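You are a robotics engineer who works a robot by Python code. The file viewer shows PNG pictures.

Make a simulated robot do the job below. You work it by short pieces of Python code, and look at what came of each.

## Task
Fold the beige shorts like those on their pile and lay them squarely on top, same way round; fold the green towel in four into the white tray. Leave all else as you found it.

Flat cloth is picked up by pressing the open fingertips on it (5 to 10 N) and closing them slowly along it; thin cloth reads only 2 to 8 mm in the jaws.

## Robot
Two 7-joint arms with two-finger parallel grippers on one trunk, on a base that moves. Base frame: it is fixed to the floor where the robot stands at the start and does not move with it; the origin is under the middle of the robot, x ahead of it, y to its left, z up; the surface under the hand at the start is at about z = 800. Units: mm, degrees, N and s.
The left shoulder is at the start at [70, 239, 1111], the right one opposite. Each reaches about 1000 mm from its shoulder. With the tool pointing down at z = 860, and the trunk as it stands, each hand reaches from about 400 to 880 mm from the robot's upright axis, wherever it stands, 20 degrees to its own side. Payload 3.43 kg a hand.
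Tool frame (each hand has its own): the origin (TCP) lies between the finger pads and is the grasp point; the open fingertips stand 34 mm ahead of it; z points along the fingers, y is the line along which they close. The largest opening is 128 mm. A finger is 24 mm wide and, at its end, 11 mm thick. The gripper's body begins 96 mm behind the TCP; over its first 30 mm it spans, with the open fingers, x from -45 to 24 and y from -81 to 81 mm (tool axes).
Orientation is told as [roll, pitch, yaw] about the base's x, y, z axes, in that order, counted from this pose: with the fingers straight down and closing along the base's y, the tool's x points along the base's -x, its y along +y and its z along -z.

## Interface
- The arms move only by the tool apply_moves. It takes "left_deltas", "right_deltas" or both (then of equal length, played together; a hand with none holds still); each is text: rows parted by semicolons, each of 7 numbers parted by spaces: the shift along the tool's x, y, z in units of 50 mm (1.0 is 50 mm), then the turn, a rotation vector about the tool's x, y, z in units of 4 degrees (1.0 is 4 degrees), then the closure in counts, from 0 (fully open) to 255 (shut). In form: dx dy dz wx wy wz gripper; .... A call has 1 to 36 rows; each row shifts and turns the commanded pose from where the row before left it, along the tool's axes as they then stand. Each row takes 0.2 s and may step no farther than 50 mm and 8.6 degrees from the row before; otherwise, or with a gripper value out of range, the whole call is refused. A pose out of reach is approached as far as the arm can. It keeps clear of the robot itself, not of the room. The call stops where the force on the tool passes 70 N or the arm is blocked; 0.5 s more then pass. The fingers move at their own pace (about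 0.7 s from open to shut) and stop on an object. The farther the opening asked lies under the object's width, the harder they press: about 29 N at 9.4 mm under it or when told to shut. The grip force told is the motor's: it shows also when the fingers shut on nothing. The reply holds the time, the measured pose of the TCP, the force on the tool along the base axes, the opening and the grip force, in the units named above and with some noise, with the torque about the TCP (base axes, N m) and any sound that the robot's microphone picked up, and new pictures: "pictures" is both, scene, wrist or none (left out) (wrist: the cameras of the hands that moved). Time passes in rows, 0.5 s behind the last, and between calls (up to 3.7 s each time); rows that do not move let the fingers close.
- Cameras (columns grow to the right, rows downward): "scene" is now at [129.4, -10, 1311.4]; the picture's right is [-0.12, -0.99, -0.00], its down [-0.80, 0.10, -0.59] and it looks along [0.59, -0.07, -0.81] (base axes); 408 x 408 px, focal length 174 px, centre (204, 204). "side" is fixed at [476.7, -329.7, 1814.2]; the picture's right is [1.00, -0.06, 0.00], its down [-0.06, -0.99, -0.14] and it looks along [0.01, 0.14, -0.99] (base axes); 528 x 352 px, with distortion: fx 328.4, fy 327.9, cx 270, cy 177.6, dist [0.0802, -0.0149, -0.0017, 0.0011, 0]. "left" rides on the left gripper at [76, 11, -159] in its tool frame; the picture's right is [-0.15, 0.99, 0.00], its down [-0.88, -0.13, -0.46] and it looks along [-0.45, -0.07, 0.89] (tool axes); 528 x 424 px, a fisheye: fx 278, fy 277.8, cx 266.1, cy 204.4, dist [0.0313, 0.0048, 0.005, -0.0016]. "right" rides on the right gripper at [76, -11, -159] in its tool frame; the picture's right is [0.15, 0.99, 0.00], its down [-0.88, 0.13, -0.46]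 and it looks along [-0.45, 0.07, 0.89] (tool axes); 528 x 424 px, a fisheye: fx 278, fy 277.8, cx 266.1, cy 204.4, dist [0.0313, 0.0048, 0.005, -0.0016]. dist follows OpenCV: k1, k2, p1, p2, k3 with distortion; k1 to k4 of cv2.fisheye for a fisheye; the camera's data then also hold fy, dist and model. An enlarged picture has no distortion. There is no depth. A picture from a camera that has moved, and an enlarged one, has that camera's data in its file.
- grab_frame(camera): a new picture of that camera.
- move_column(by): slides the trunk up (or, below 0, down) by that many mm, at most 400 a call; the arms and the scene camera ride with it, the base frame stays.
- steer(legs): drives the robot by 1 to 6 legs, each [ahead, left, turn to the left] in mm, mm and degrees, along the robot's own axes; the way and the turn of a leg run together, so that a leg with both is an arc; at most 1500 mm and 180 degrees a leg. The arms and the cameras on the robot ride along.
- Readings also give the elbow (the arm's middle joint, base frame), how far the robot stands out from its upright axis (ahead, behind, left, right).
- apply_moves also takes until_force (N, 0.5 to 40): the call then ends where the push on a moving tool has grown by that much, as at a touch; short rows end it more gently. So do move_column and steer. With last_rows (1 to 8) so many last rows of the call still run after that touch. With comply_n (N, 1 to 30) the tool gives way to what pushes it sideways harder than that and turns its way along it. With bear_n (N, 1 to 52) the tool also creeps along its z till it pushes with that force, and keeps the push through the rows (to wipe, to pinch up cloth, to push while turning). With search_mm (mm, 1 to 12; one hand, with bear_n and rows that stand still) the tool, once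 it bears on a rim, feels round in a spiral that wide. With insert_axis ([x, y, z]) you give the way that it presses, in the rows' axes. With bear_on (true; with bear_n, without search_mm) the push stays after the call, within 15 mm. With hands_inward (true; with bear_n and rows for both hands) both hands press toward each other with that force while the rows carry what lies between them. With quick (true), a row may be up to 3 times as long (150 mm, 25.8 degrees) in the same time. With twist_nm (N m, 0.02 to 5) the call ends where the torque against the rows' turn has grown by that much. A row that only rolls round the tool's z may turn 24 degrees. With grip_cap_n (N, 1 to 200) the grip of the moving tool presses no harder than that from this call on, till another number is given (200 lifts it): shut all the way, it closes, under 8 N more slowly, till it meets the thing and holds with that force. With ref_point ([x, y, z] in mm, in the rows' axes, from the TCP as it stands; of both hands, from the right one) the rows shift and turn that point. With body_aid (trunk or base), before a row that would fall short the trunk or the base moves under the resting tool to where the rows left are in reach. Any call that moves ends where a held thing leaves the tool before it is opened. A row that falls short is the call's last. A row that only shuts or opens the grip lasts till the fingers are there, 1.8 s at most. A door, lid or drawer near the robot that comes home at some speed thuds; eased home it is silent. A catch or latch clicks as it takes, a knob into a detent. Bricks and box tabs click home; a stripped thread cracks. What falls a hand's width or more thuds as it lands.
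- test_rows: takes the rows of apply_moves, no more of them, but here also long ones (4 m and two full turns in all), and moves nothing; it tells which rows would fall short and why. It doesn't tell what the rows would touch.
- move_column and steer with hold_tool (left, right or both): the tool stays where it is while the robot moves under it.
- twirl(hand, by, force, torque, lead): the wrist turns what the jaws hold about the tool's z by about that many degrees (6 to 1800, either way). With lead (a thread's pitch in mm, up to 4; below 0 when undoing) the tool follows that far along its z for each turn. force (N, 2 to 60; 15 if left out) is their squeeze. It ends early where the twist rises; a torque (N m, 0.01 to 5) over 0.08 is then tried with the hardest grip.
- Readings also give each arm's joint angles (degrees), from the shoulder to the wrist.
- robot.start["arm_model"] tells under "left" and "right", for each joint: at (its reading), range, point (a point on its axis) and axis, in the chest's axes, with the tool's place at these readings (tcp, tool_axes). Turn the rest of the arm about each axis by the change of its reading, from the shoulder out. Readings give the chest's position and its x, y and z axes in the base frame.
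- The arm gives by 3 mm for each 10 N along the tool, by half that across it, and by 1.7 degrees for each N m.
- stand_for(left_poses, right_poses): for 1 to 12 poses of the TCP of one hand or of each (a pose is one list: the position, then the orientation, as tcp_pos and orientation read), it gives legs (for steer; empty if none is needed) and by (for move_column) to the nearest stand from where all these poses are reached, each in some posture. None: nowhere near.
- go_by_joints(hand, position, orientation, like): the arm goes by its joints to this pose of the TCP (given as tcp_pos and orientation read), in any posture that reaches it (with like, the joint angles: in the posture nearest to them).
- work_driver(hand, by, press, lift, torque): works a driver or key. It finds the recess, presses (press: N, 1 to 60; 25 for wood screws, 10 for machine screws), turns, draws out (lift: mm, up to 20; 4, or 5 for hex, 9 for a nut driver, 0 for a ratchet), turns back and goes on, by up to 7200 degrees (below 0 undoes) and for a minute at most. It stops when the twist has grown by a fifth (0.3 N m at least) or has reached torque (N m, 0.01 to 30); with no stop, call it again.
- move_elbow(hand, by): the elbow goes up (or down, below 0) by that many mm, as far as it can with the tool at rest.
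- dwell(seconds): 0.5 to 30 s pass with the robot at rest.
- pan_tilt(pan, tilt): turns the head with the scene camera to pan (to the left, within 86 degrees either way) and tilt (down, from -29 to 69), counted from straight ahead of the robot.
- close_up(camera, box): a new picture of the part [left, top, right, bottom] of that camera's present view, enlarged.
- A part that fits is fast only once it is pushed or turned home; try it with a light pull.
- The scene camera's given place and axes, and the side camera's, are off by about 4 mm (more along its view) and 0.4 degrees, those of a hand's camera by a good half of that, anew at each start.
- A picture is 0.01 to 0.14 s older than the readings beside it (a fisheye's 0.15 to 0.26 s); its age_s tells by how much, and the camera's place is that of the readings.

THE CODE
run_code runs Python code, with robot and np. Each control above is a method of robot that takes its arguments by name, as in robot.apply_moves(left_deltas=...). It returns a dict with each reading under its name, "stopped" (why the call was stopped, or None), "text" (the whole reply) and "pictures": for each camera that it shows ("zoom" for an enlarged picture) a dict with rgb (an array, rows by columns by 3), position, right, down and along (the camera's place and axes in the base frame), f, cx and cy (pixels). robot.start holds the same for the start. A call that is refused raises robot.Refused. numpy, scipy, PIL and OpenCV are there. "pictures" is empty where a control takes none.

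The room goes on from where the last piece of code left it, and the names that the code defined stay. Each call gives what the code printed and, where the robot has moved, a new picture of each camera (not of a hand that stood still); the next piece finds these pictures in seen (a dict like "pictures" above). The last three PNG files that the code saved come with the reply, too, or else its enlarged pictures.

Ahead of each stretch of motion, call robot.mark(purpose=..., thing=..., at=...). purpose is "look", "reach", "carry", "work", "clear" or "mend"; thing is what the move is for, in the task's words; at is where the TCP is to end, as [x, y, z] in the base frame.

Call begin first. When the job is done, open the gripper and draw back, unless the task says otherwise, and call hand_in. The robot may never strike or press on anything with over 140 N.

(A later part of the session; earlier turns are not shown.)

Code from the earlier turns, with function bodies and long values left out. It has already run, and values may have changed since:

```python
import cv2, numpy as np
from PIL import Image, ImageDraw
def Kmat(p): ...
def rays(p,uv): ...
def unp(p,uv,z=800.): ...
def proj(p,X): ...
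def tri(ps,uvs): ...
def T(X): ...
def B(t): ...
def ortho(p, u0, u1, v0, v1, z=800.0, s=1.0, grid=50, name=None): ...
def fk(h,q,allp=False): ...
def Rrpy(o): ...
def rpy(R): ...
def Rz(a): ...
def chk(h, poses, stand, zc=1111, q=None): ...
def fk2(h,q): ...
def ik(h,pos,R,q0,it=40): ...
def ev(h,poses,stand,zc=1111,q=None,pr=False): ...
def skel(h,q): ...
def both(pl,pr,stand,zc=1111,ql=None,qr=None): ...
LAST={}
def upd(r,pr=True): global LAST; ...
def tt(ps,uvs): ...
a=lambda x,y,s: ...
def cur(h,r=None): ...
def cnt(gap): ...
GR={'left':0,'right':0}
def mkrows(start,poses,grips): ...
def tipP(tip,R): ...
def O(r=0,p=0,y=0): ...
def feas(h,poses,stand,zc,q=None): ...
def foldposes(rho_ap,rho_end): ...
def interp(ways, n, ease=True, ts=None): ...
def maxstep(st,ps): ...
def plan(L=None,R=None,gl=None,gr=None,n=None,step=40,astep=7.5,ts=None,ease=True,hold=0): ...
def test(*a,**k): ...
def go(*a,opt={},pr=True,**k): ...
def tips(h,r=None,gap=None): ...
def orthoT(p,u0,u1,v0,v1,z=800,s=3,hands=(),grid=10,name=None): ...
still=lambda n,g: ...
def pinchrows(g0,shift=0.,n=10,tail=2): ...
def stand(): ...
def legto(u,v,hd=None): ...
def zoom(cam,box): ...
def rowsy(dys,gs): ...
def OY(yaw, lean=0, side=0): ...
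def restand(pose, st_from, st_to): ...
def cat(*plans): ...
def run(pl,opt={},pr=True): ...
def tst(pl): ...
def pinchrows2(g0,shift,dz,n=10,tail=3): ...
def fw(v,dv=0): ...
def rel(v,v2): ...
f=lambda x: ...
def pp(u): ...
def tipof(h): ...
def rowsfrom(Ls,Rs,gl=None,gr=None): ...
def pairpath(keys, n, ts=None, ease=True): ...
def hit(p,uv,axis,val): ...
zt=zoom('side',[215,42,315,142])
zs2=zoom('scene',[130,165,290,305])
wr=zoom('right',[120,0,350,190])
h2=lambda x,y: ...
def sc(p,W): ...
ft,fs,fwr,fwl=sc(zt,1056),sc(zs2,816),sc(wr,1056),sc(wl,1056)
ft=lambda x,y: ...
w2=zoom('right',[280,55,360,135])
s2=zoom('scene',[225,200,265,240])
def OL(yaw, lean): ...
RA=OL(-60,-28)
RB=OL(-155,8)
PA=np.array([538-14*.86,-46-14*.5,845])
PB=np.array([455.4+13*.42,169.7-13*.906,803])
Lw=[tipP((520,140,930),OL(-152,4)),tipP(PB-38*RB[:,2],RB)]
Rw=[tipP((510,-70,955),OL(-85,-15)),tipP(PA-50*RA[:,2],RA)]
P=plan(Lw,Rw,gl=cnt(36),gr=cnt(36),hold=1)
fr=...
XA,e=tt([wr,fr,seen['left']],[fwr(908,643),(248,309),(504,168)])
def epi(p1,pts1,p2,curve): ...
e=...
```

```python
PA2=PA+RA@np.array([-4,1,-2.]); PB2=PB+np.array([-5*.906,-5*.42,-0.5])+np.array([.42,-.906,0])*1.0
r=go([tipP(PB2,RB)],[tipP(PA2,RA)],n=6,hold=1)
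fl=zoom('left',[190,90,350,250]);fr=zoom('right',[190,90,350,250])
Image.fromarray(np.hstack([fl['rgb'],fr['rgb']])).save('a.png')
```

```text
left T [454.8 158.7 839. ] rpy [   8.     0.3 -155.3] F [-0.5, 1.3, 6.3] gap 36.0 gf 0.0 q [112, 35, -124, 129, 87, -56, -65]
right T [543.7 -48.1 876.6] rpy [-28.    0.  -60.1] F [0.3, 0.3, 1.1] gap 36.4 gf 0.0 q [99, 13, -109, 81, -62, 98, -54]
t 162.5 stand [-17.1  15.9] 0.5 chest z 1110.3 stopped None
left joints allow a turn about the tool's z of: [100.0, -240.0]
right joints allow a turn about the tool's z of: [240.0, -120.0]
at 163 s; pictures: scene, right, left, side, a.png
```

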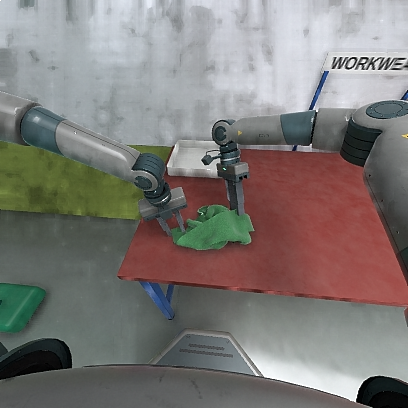

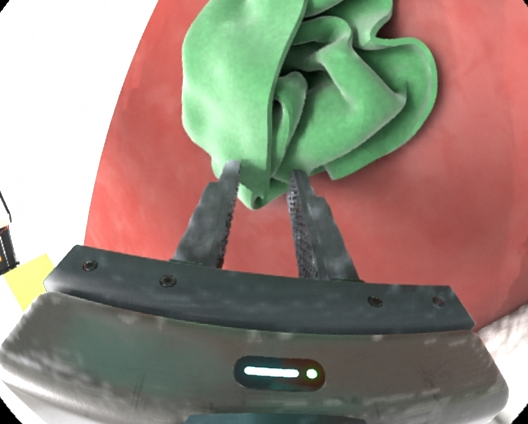

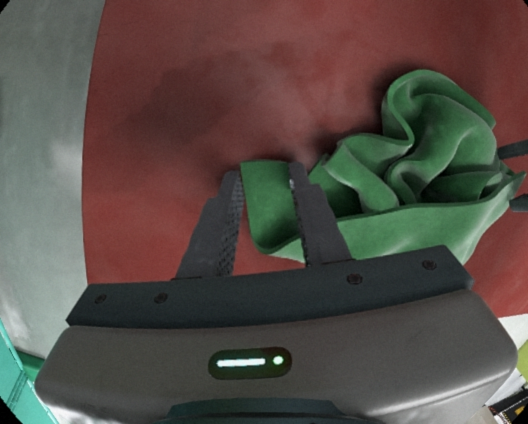

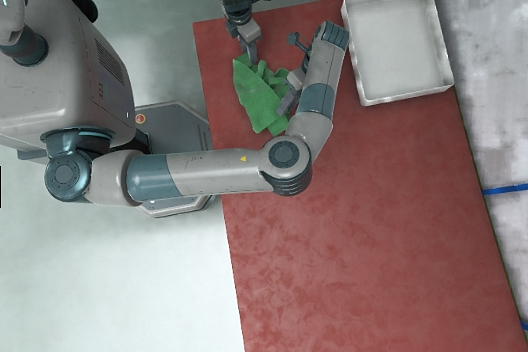

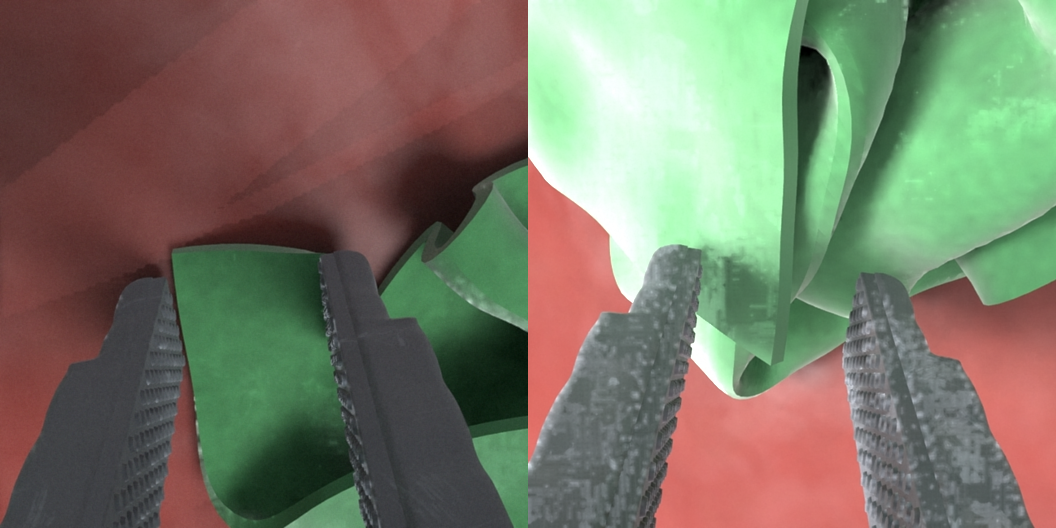

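```python
robot.mark(purpose='work',thing='green towel, pinch two corners',at=B(cur('left')[0]).tolist())
r=upd(robot.apply_moves(left_deltas=pinchrows2(36,0,1.5,n=7,tail=3),right_deltas=pinchrows2(36,0,0,n=7,tail=3))); GR.update(left=255,right=255)
fl=zoom('left',[190,90,350,250]);fr=zoom('right',[190,90,350,250])
Image.fromarray(np.hstack([fl['rgb'],fr['rgb']])).save('a.png')
```

```text
left T [455.2 158.4 838.6] rpy [   9.    -0.2 -155.2] F [-0.1, -0.4, 4.0] gap 4.8 gf 21.0 q [111, 36, -124, 129, 86, -55, -66]
right T [543.5 -48.4 877.2] rpy [-28.3  -0.1 -60.1] F [0.1, 0.0, 0.8] gap 7.1 gf 6.7 q [99, 13, -109, 81, -62, 98, -54]
t 170.2 stand [-17.1  15.9] 0.5 chest z 1110.1 stopped stopped in row 6 (left hand): the held thing left the tool; the commanded pose is now the measured one
left joints allow a turn about the tool's z of: [100.0, -240.0]
right joints allow a turn about the tool's z of: [240.0, -120.0]
stopped in row 6 (left hand): the held thing left the tool; the commanded pose is now the measured one
at 170 s; pictures: scene, right, left, side, a.png
```

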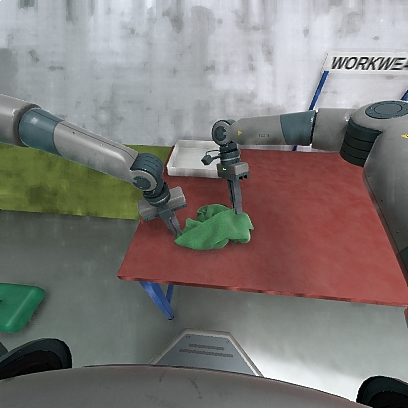

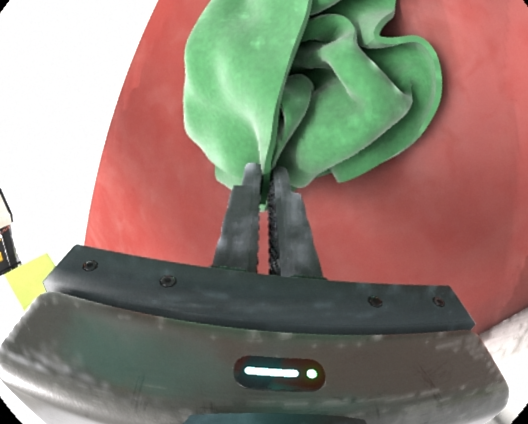

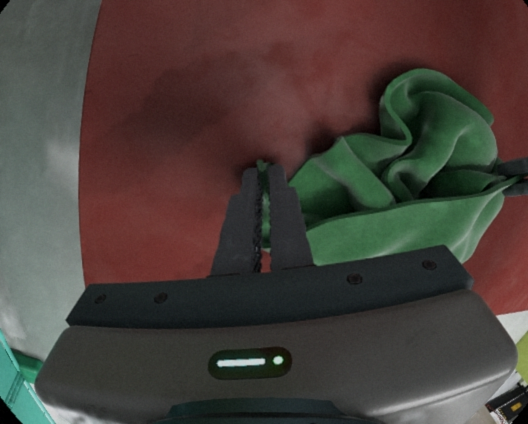

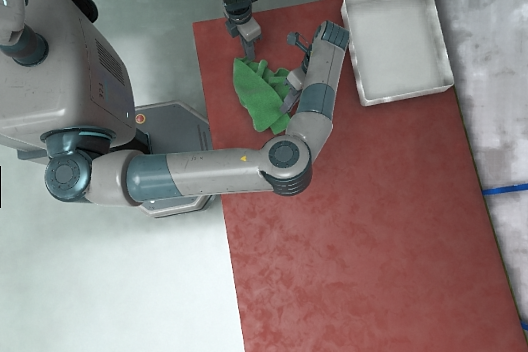

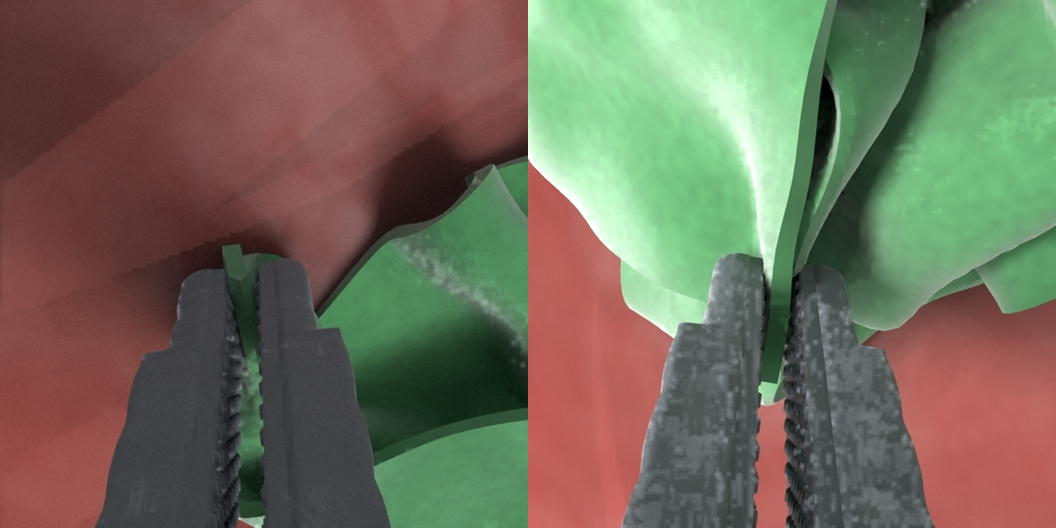

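```python
r=upd(robot.apply_moves(left_deltas=still(3,255),right_deltas=still(3,255)))
fl=zoom('left',[220,130,310,220]);fr=zoom('right',[220,140,310,230])
Image.fromarray(np.hstack([fl['rgb'],fr['rgb']])).save('a.png')
ql=LAST['left_joint angles'];qr=LAST['right_joint angles']
for zc in (1111,1250,1350):
  for z in (1150,1300,1380):
    print(zc,z,[(u,both(tipP((u,170,z),OY(-90,0)),tipP((u,-120,z),OY(-90,0)),stand(),zc,ql=[110,40,-90,100,90,-90,-20],qr=qr)) for u in (500,600,700)])
```

```text
left T [455.2 158.4 838.7] rpy [   9.    -0.2 -155.2] F [-0.2, -0.2, 3.8] gap 4.8 gf 21.7 q [111, 36, -124, 129, 86, -55, -66]
right T [543.3 -47.9 876.5] rpy [-28.4  -0.1 -60.2] F [0.0, 0.0, 1.1] gap 5.4 gf 28.8 q [99, 12, -109, 81, -62, 98, -54]
t 171.1 stand [-17.1  15.9] 0.5 chest z 1110.2 stopped None
left joints allow a turn about the tool's z of: [100.0, -240.0]
right joints allow a turn about the tool's z of: [240.0, -120.0]
1111 1150 [(500, [0, 17, 0, 20, 290]), (600, [0, 15, 0, 18, 290]), (700, [0, 10, 0, 13, 290])]
1111 1300 [(500, [0, 5, 0, 8, 290]), (600, [0, 1, 0, 4, 290]), (700, [50, 1, 45, 1, 268])]
1111 1380 [(500, [21, 1, 11, 1, 277]), (600, [125, 1, 109, 1, 262]), (700, [83, 1, 89, 1, 260])]
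1250 1150 [(500, [0, 25, 0, 29, 290]), (600, [0, 23, 0, 27, 290]), (700, [0, 20, 0, 24, 290])]
1250 1300 [(500, [0, 16, 0, 19, 290]), (600, [0, 14, 0, 17, 290]), (700, [0, 9, 0, 12, 290])]
1250 1380 [(500, [0, 10, 0, 13, 290]), (600, [0, 7, 0, 10, 290]), (700, [35, 1, 28, 1, 280])]
1350 1150 [(500, [0, 28, 0, 28, 290]), (600, [0, 28, 0, 32, 290]), (700, [0, 26, 0, 30, 290])]
1350 1300 [(500, [0, 22, 0, 26, 290]), (600, [0, 20, 0, 24, 290]), (700, [0, 17, 0, 20, 290])]
1350 1380 [(500, [0, 17, 0, 21, 290]), (600, [0, 15, 0, 19, 290]), (700, [0, 11, 0, 14, 290])]
at 171 s; pictures: scene, side, a.png
```

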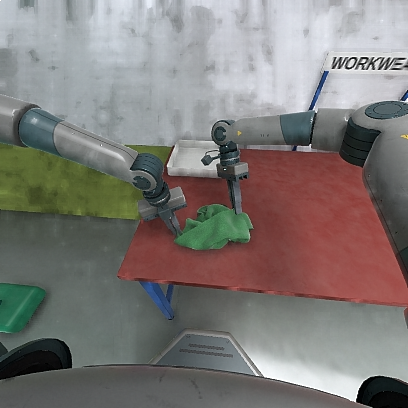

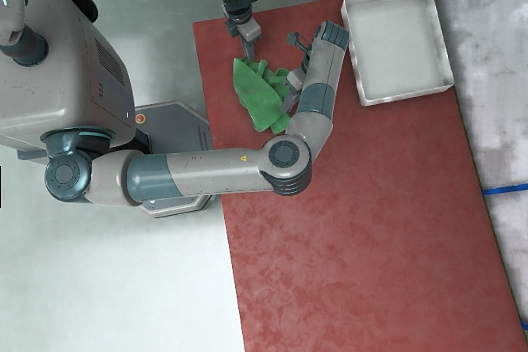

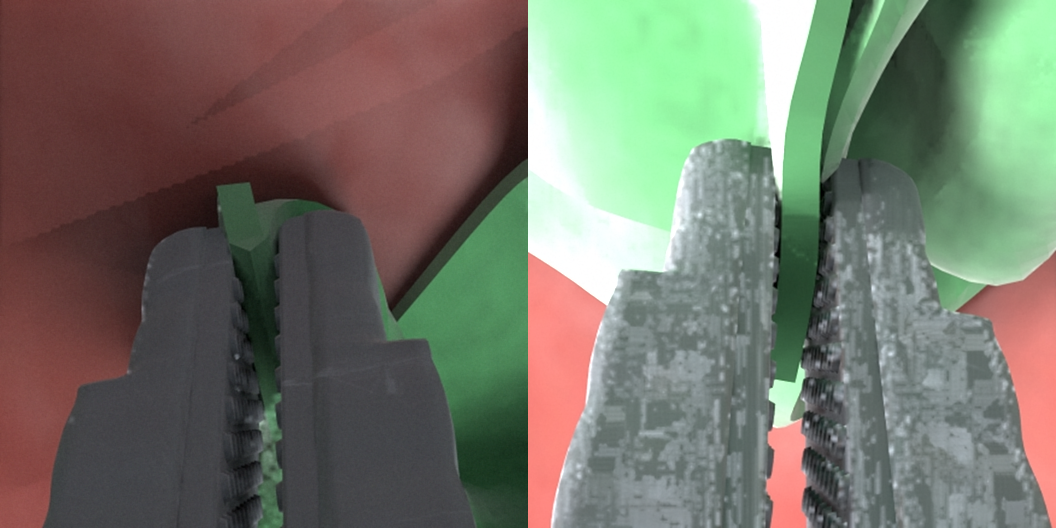

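```python
Lw=[tipP((465,165,900),OL(-135,5)),tipP((490,160,1020),OL(-105,2)),tipP((500,160,1150),OL(-90,0))]
Rw=[tipP((520,-85,935),OL(-70,-18)),tipP((505,-118,1035),OL(-84,-6)),tipP((500,-128,1150),OL(-90,0))]
P=plan(Lw,Rw,step=30,ts=[0,.3,.64,1])
if tst(P):
    robot.mark(purpose='work',thing='green towel, lift and spread',at=B(Lw[-1][0]).tolist())
    r=run(P)
    z2=zoom('scene',[90,90,340,340]);Image.fromarray(z2['rgb']).resize((816,816),Image.LANCZOS).save('b.png')
```

```text
16 rows: every row is in reach
left T [ 500.7  157.3 1183. ] rpy [  0.1   0.2 -90. ] F [-0.2, 0.2, -0.7] gap 4.4 gf 21.3 q [141, 28, -114, 98, 134, -88, -31]
right T [ 499.5 -129.3 1184. ] rpy [ -0.1  -0.1 -90. ] F [-0.4, 0.0, -0.5] gap 5.1 gf 29.2 q [131, 33, -99, 100, -54, 98, -22]
t 174.9 stand [-17.1  15.9] 0.5 chest z 1109.9 stopped None
left joints allow a turn about the tool's z of: [160.0, -220.0]
right joints allow a turn about the tool's z of: [220.0, -160.0]
at 175 s; pictures: scene, right, left, side, b.png
```

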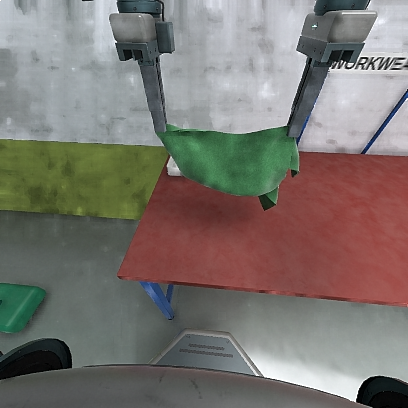

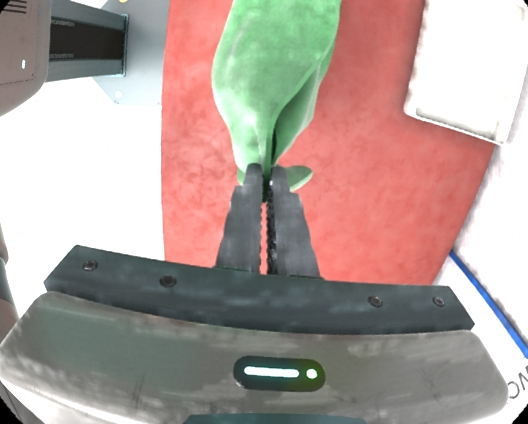

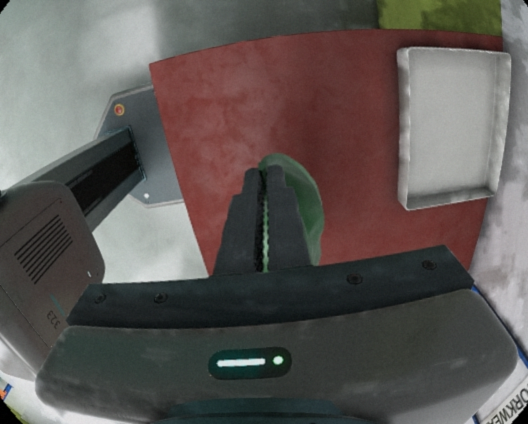

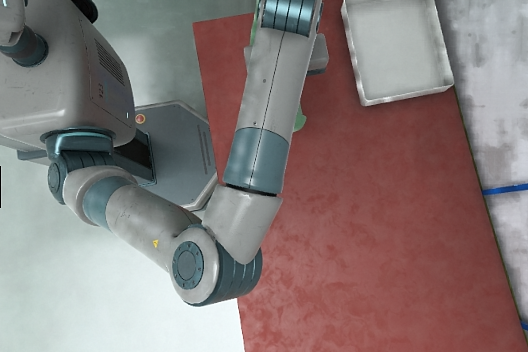

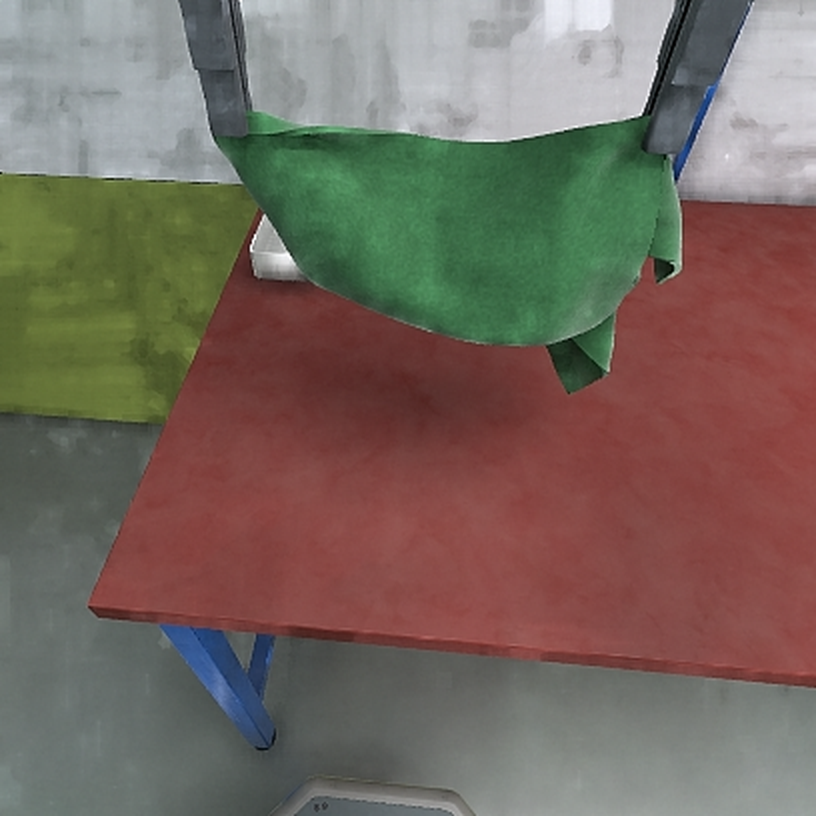

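```python
fr=zoom('right',[215,110,325,220]);z3=zoom('scene',[265,105,325,185]);fl=zoom('left',[215,130,325,240])
Image.fromarray(np.hstack([fl['rgb'],fr['rgb']])).save('a.png');Image.fromarray(z3['rgb']).resize((z3['rgb'].shape[1]*2,z3['rgb'].shape[0]*2),Image.LANCZOS).save('b.png')
z4=zoom('scene',[145,105,205,165]);Image.fromarray(z4['rgb']).save('c.png')
```

```text
at 178 s; pictures: a.png, b.png, c.png
```

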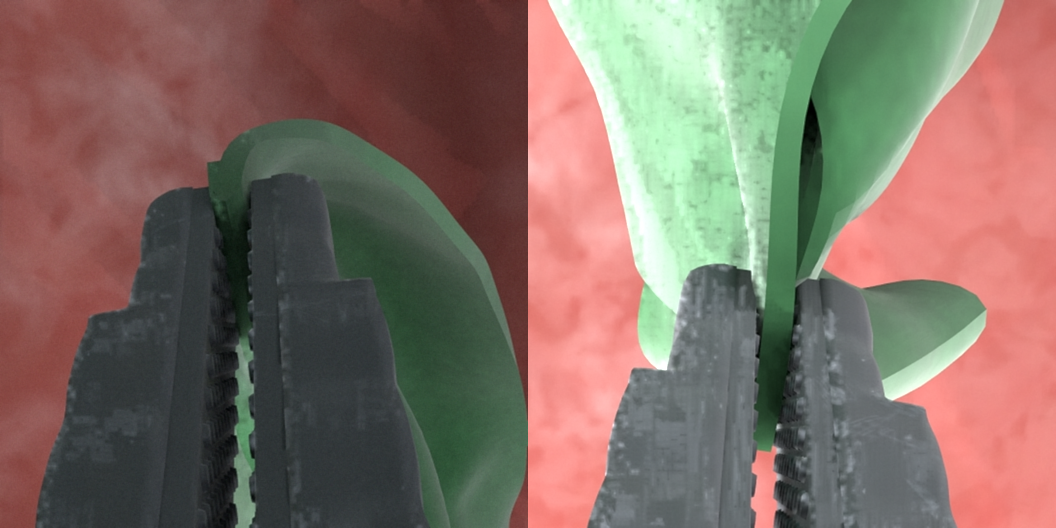

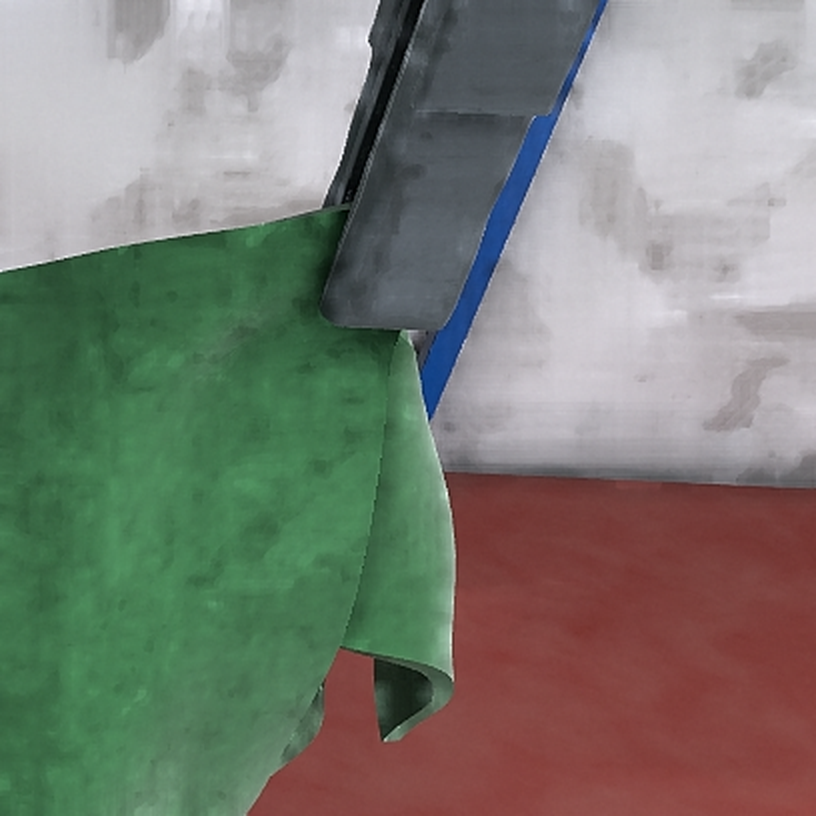

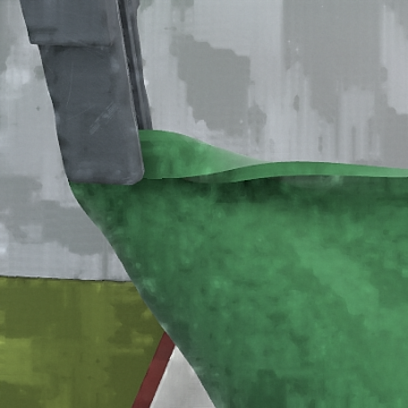

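```python
tl,tr=tipof('left')[0],tipof('right')[0]; mid=(tl+tr)/2; hs=np.linalg.norm(tl-tr)/2; vm=mid[1]
keys=[(mid,0,0,hs),((498,vm,1070),0,0,hs),((535,vm,975),0,-4,hs),((590,vm,880),0,-13,hs),((648,vm,818),0,-22,hs)]
Ls,Rs=pairpath(keys,18)
P=rowsfrom(Ls,Rs)
if tst(P):
    robot.mark(purpose='mend',thing='green towel, second layer caught in the right jaws',at=B(Rs[-1][0]).tolist())
    r=run(P)
    fr=zoom('right',[170,70,370,270]);z3=zoom('scene',[160,150,290,280])
    Image.fromarray(fr['rgb']).save('a.png');Image.fromarray(z3['rgb']).resize((816,816),Image.LANCZOS).save('b.png')
```

```text
18 rows: every row is in reach
left T [659.4 158.1 849.6] rpy [-21.8   0.1 -90.1] F [-1.3, 0.8, 1.1] gap 4.4 gf 21.4 q [101, 13, -123, 58, 129, -88, -55]
right T [ 661.8 -127.5  852.2] rpy [-22.    0.3 -89.9] F [-1.5, -0.8, 4.9] gap 5.1 gf 28.9 q [95, 18, -109, 59, -62, 94, -51]
t 182.3 stand [-17.1  15.9] 0.5 chest z 1110.5 stopped None
left joints allow a turn about the tool's z of: [120.0, -230.0]
right joints allow a turn about the tool's z of: [230.0, -120.0]
at 182 s; pictures: scene, right, left, side, a.png, b.png
```

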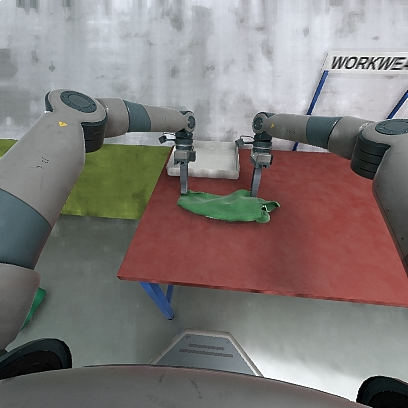

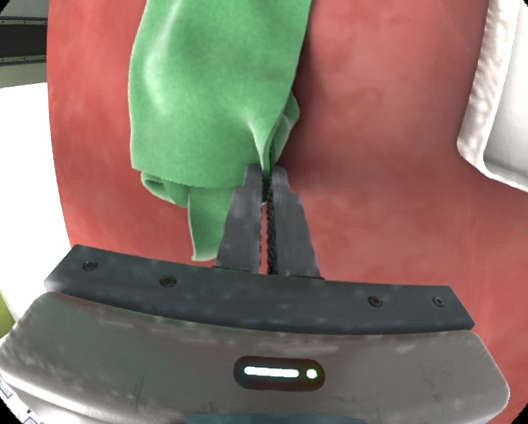

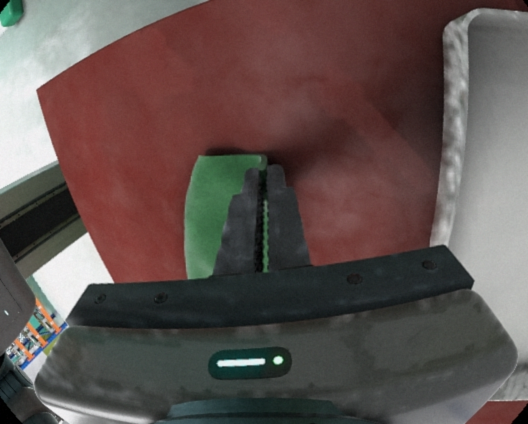

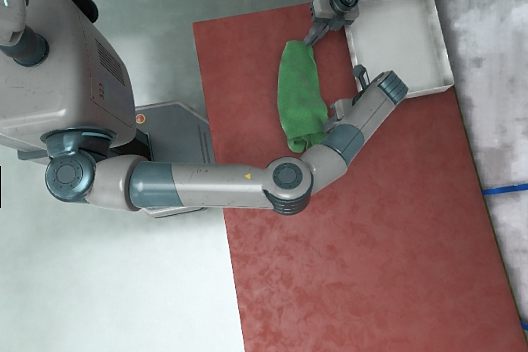

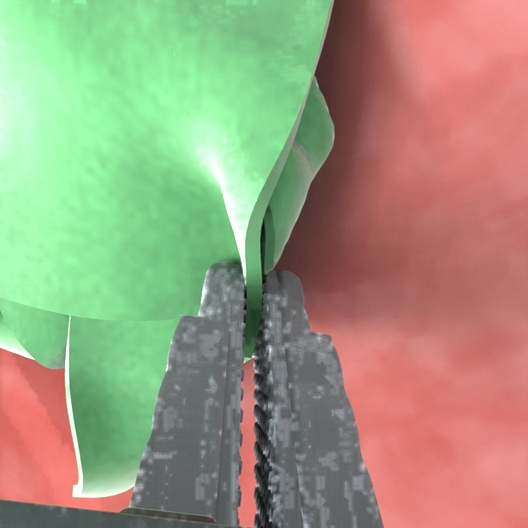

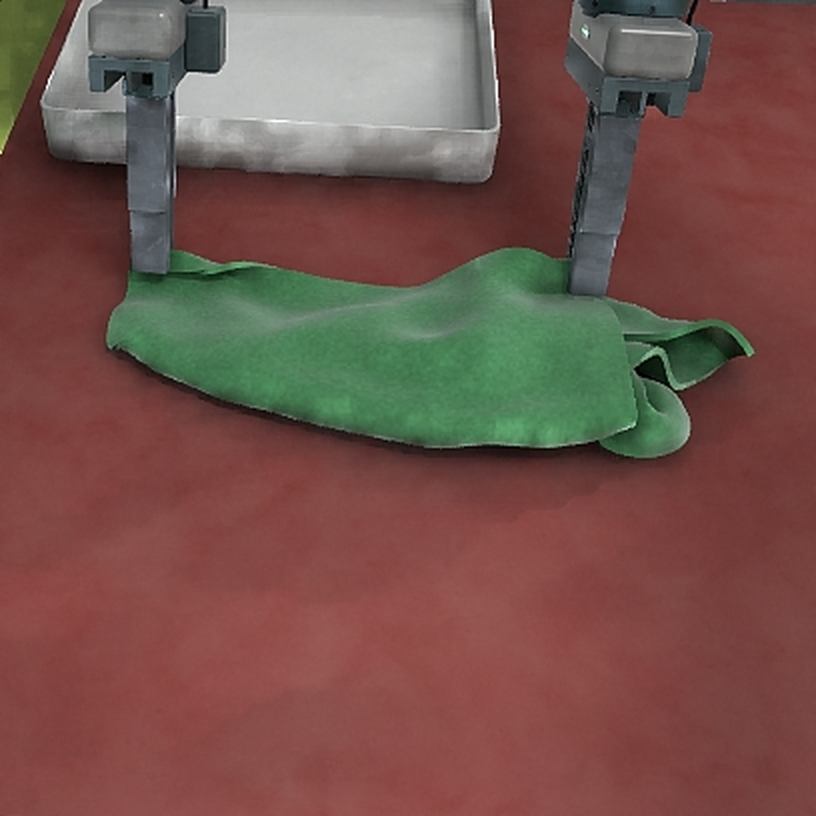

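```python
p,R=cur('right')
g=cnt(15)
r=run(rowsfrom(None,[(p+[0,0,3],R),(p+[0,0,3],R),(p+[0,0,3],R),(p+[1,0,7],R),(p+[2,0,10],R)],gr=[255,g,g,g,g]))
fr=zoom('right',[205,100,325,220]);z3=zoom('scene',[230,170,285,225])
Image.fromarray(np.hstack([fr['rgb'],cv2.resize(z3['rgb'],(528,528),interpolation=cv2.INTER_CUBIC)])).save('a.png')
```

```text
left T [660.2 158.  849.1] rpy [-21.9   0.1 -90. ] F [-1.0, 0.3, 0.7] gap 4.4 gf 21.6 q [101, 13, -123, 58, 129, -88, -55]
right T [ 664.2 -127.8  860.1] rpy [-22.    0.4 -89.9] F [-0.8, -0.2, 0.6] gap 15.0 gf 0.0 q [96, 17, -109, 59, -62, 95, -51]
t 183.8 stand [-17.1  15.9] 0.5 chest z 1110.4 stopped None
right joints allow a turn about the tool's z of: [230.0, -120.0]
at 184 s; pictures: scene, right, side, a.png
```

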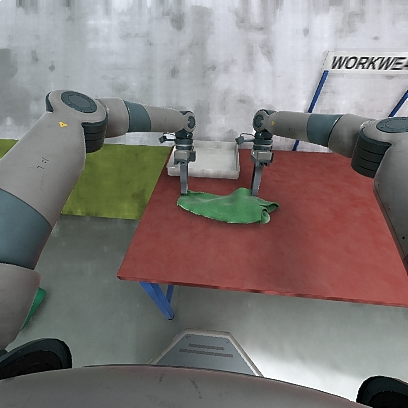

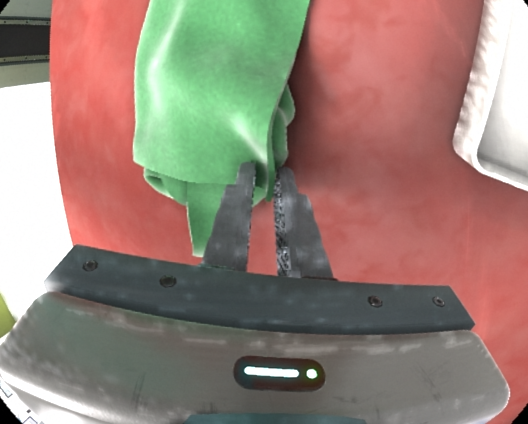

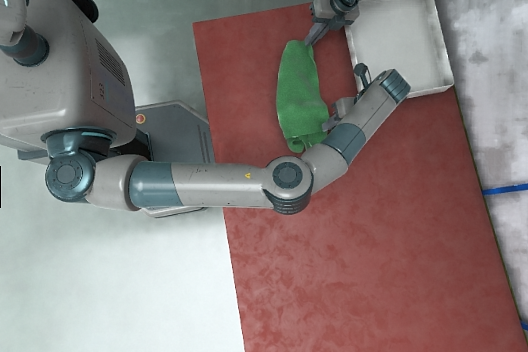

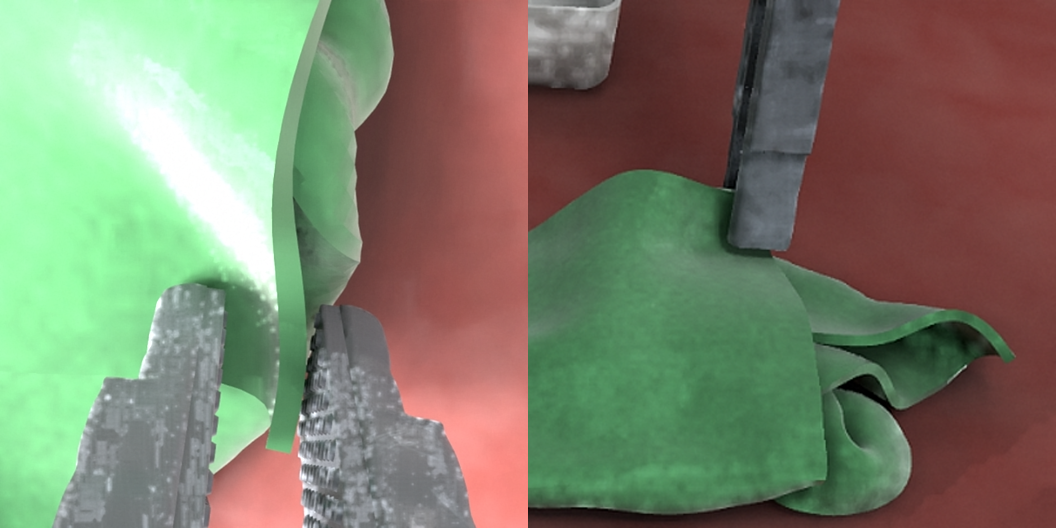

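```python
p,R=cur('right')
r=run(rowsfrom(None,[(p+[-1,3,0],R)]*5,gr=[cnt(15),cnt(8),255,255,255]))
fr=zoom('right',[205,100,325,220]);Image.fromarray(fr['rgb']).save('a.png')
```

```text
left T [660.1 157.9 849. ] rpy [-21.9   0.1 -90. ] F [-0.9, 0.2, 0.9] gap 4.4 gf 21.3 q [101, 12, -123, 58, 129, -88, -55]
right T [ 663.3 -125.2  860.4] rpy [-21.7   0.4 -89.8] F [-0.6, -0.5, 1.0] gap 3.1 gf 19.3 q [96, 18, -109, 60, -62, 95, -51]
t 189.8 stand [-17.1  15.9] 0.5 chest z 1110.4 stopped None
right joints allow a turn about the tool's z of: [230.0, -120.0]
at 190 s; pictures: scene, right, side, a.png
```

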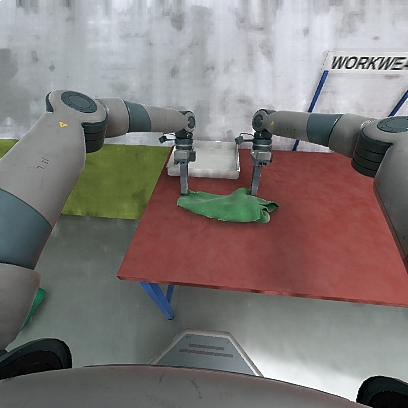

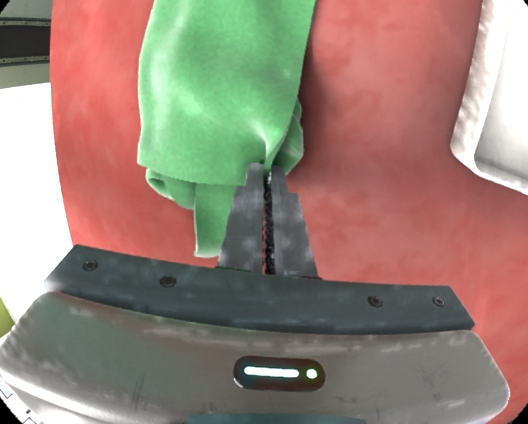

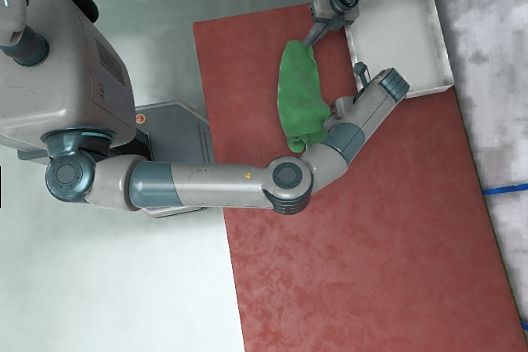

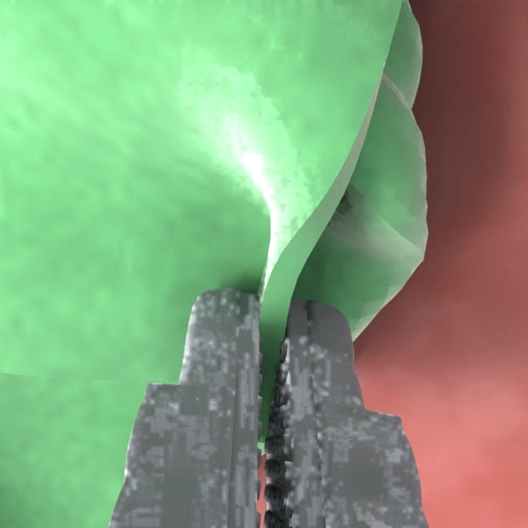

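```python
tl,tr=tipof('left')[0],tipof('right')[0]; mid=(tl+tr)/2; print(np.linalg.norm(tl-tr)); hs=142.5; vm=mid[1]
keys=[(mid,0,-22,np.linalg.norm(tl-tr)/2),((610,vm,960),0,-10,hs),((540,vm,1130),0,0,hs),((470,vm,1290),0,8,hs)]
Ls,Rs=pairpath(keys,22)
P=rowsfrom(Ls+Ls[-1:]*2,Rs+Rs[-1:]*2)
if tst(P):
    robot.mark(purpose='work',thing='green towel, lift and spread',at=B(Ls[-1][0]).tolist())
    r=run(P)
    z3=zoom('scene',[70,20,350,300]);Image.fromarray(z3['rgb']).resize((816,816),Image.LANCZOS).save('b.png')
```

```text
283.29567598827487
24 rows: every row is in reach
left T [ 466.   159.4 1325.1] rpy [  7.9  -0.1 -90. ] F [-0.2, 0.4, -0.2] gap 4.4 gf 21.1 q [152, 26, -110, 88, 137, -99, -33]
right T [ 465.2 -124.  1324. ] rpy [  7.7  -0.2 -90.3] F [0.0, -0.2, -0.4] gap 3.1 gf 18.0 q [146, 29, -99, 89, -48, 105, -26]
t 195.2 stand [-17.1  15.9] 0.5 chest z 1109.9 stopped None
left joints allow a turn about the tool's z of: [150.0, -220.0]
right joints allow a turn about the tool's z of: [220.0, -150.0]
at 196 s; pictures: scene, right, left, side, b.png
```

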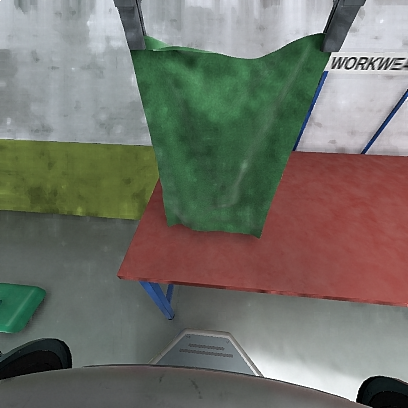

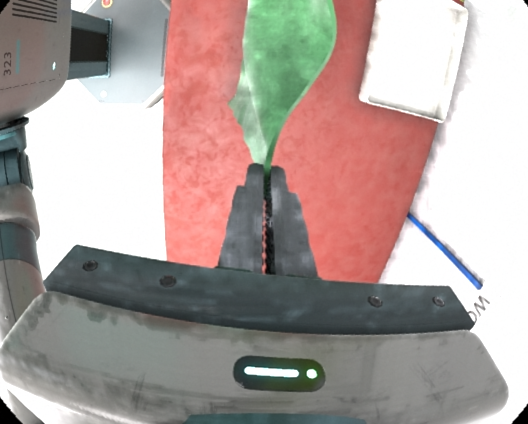

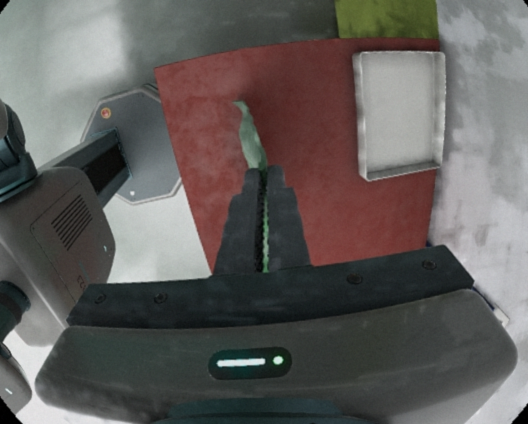

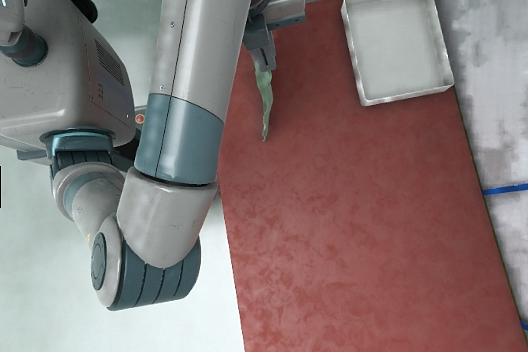

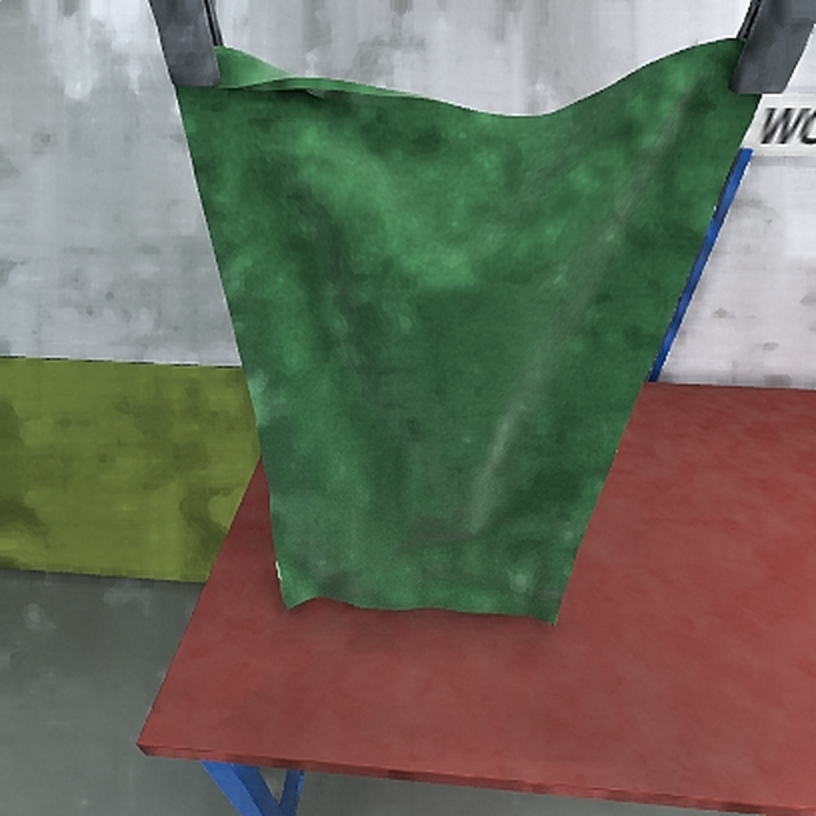

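```python
f3=sc(z3,816)
print('BL',tt([z3,seen['left']],[f3(287,609),(234,102)]))
print('BR',tt([z3,seen['right'],seen['side']],[f3(556,625),(229,103),(263,141.5)]))
print(tipof('left')[0],tipof('right')[0])
L_=seen['left'];
print('tray',[T(unp(L_,[p],850))[0] for p in [(353,53),(444,52),(441,167),(364,178)]])
print('tray corner near right',tt([L_,seen['right'],seen['side']],[(364,178),(360,96),(364,100)]))
```

```text
BL (array([460.1, 181.1, 807.6]), [5.2, 5.2])
BR (array([ 452.4, -132.4,  823.9]), [1.5, 5.0, 4.1])
[ 470.7  159.4 1291.4] [ 469.8 -124.1 1290.3]
tray [array([754. , 259.6, 850. ]), array([1036. ,  262.6,  850. ]), array([1039.2,  -75.1,  850. ]), array([767.4, -64.3, 850. ])]
tray corner near right (array([772.7, -67.3, 836.2]), [3.3, 12.0, 10.5])
at 196 s; pictures: none, as the robot has not moved
```

```python
tl,tr=tipof('left')[0],tipof('right')[0]; mid=(tl+tr)/2; vm=mid[1]; hs=145
keysA=[(mid,0,8,np.linalg.norm(tl-tr)/2),((425,vm,1290),0,6,hs),((428,vm,1270),0,5,hs),((480,vm,1248),0,5,hs),((560,vm,1185),0,5,hs),((640,vm,1110),0,5,hs),((705,vm,1045),0,5,hs)]
keysB=[keysA[-1],((640,vm,1028),0,6,hs),((555,vm,930),0,12,hs),((490,vm,858),0,20,hs),((458,vm,818),0,24,hs)]
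La,Ra=pairpath(keysA,24,ts=[0,70,120,190,290,390,480]);Lb,Rb=pairpath(keysB,12)
if tst(rowsfrom(La+Lb,Ra+Rb)):
    robot.mark(purpose='work',thing='green towel, lay the lower half',at=B(La[-1][0]).tolist())
    r=run(rowsfrom(La,Ra))
    z3=zoom('scene',[130,80,330,280]);Image.fromarray(z3['rgb']).resize((816,816),Image.LANCZOS).save('b.png')
    ortho(z3,380,780,-200,240,z=803,s=2,name='a.png');
```

```text
36 rows: every row is in reach
left T [ 702.3  162.8 1078.8] rpy [  4.9   0.2 -89.9] F [0.4, 0.2, 0.5] gap 4.4 gf 21.2 q [123, 18, -119, 70, 122, -82, -48]
right T [ 703.9 -126.4 1079.8] rpy [  5.1   0.1 -89.8] F [0.0, -0.4, 0.2] gap 3.1 gf 18.5 q [118, 22, -108, 71, -67, 88, -44]
t 204.3 stand [-17.1  15.9] 0.5 chest z 1110.4 stopped None
left joints allow a turn about the tool's z of: [130.0, -230.0]
right joints allow a turn about the tool's z of: [230.0, -130.0]
at 205 s; pictures: scene, right, left, side, b.png, a.png
```

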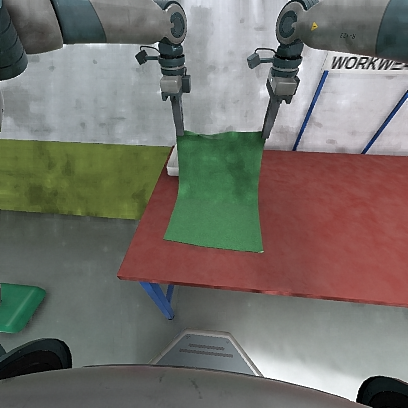

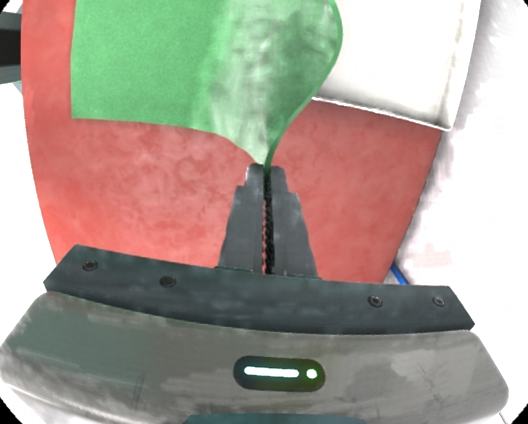

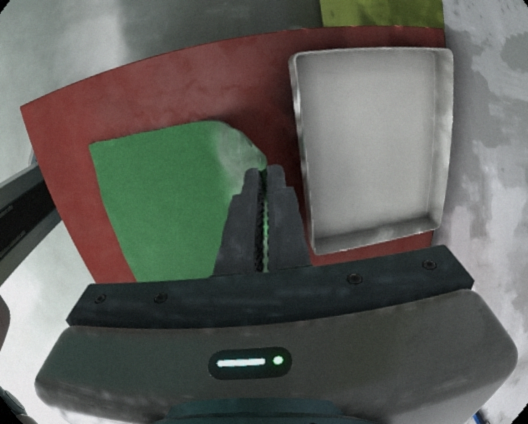

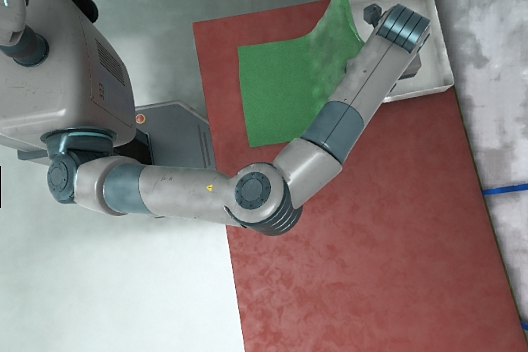

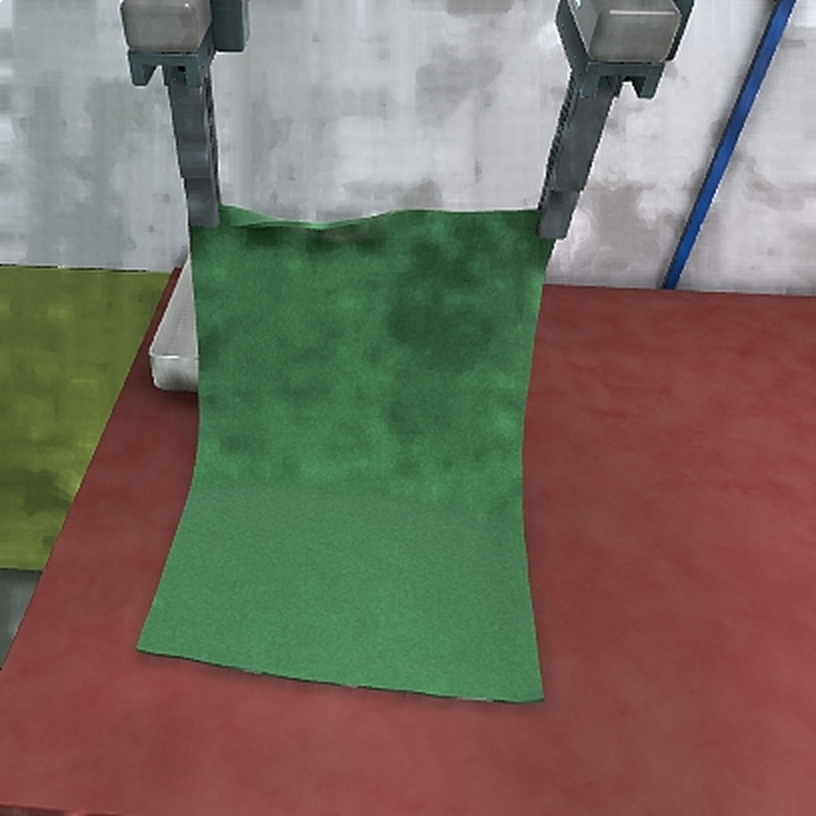

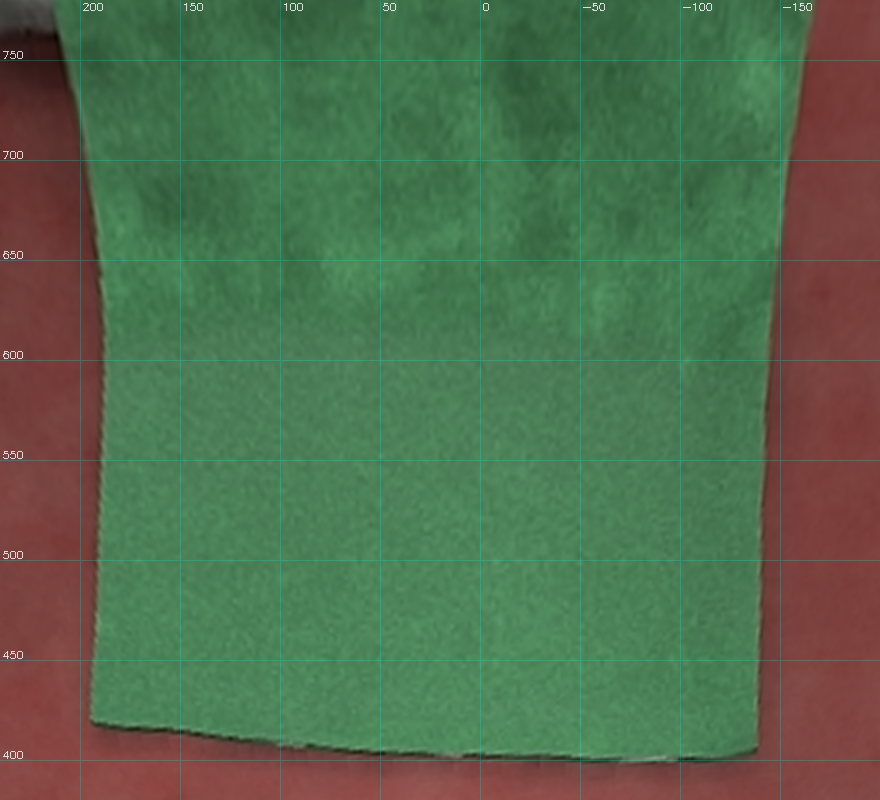

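```python
print(T(unp(seen['left'],[(90,145)],803)),T(unp(seen['right'],[(72,118)],803)),T(unp(seen['side'],[(238,46),(249,147)],803)))
Lw=[tipP((640,166,1028),OY(-90,6)),tipP((550,172,932),OY(-90,12)),tipP((482,176,860),OY(-90,19)),tipP((447,177,818),OY(-90,23))]
Rw=[tipP((636,-127,1028),OY(-90,6)),tipP((536,-126,932),OY(-90,12)),tipP((458,-125,860),OY(-90,18)),tipP((420,-125,818),OY(-90,20))]
P=plan(Lw,Rw,step=26)
if tst(P):
    robot.mark(purpose='work',thing='green towel, fold in half',at=B(Lw[-1][0]).tolist())
    r=run(P)
    fl=zoom('left',[170,70,370,270]);fr=zoom('right',[170,70,370,270])
    Image.fromarray(np.hstack([fl['rgb'],fr['rgb']])).save('a.png')
    z3=zoom('scene',[130,140,310,320]);Image.fromarray(z3['rgb']).resize((816,816),Image.LANCZOS).save('b.png')
```

```text
[[425.2 188.9 803. ]] [[ 400.9 -143.   803. ]] [[ 432.3  197.1  803. ]
 [ 410.  -138.7  803. ]]
20 rows: left hand would fall short: row 20 (row 20: joint 4 at its end (1 is at the shoulder); short by 7.0 mm and 1.0 degrees; the last pose is in reach with the trunk moved by 50.0 mm; with body_aid the robot looks for a place from which the rows are in reach)
right hand would fall short: row 18, 19, 20 (row 18: joint 4 at its end (1 is at the shoulder); short by 5.0 mm and 0.0 degrees; the last pose is in reach with the trunk moved by 100.0 mm; with body_aid the robot looks for a place from which the rows are in reach)
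at 205 s; pictures: scene, side
```

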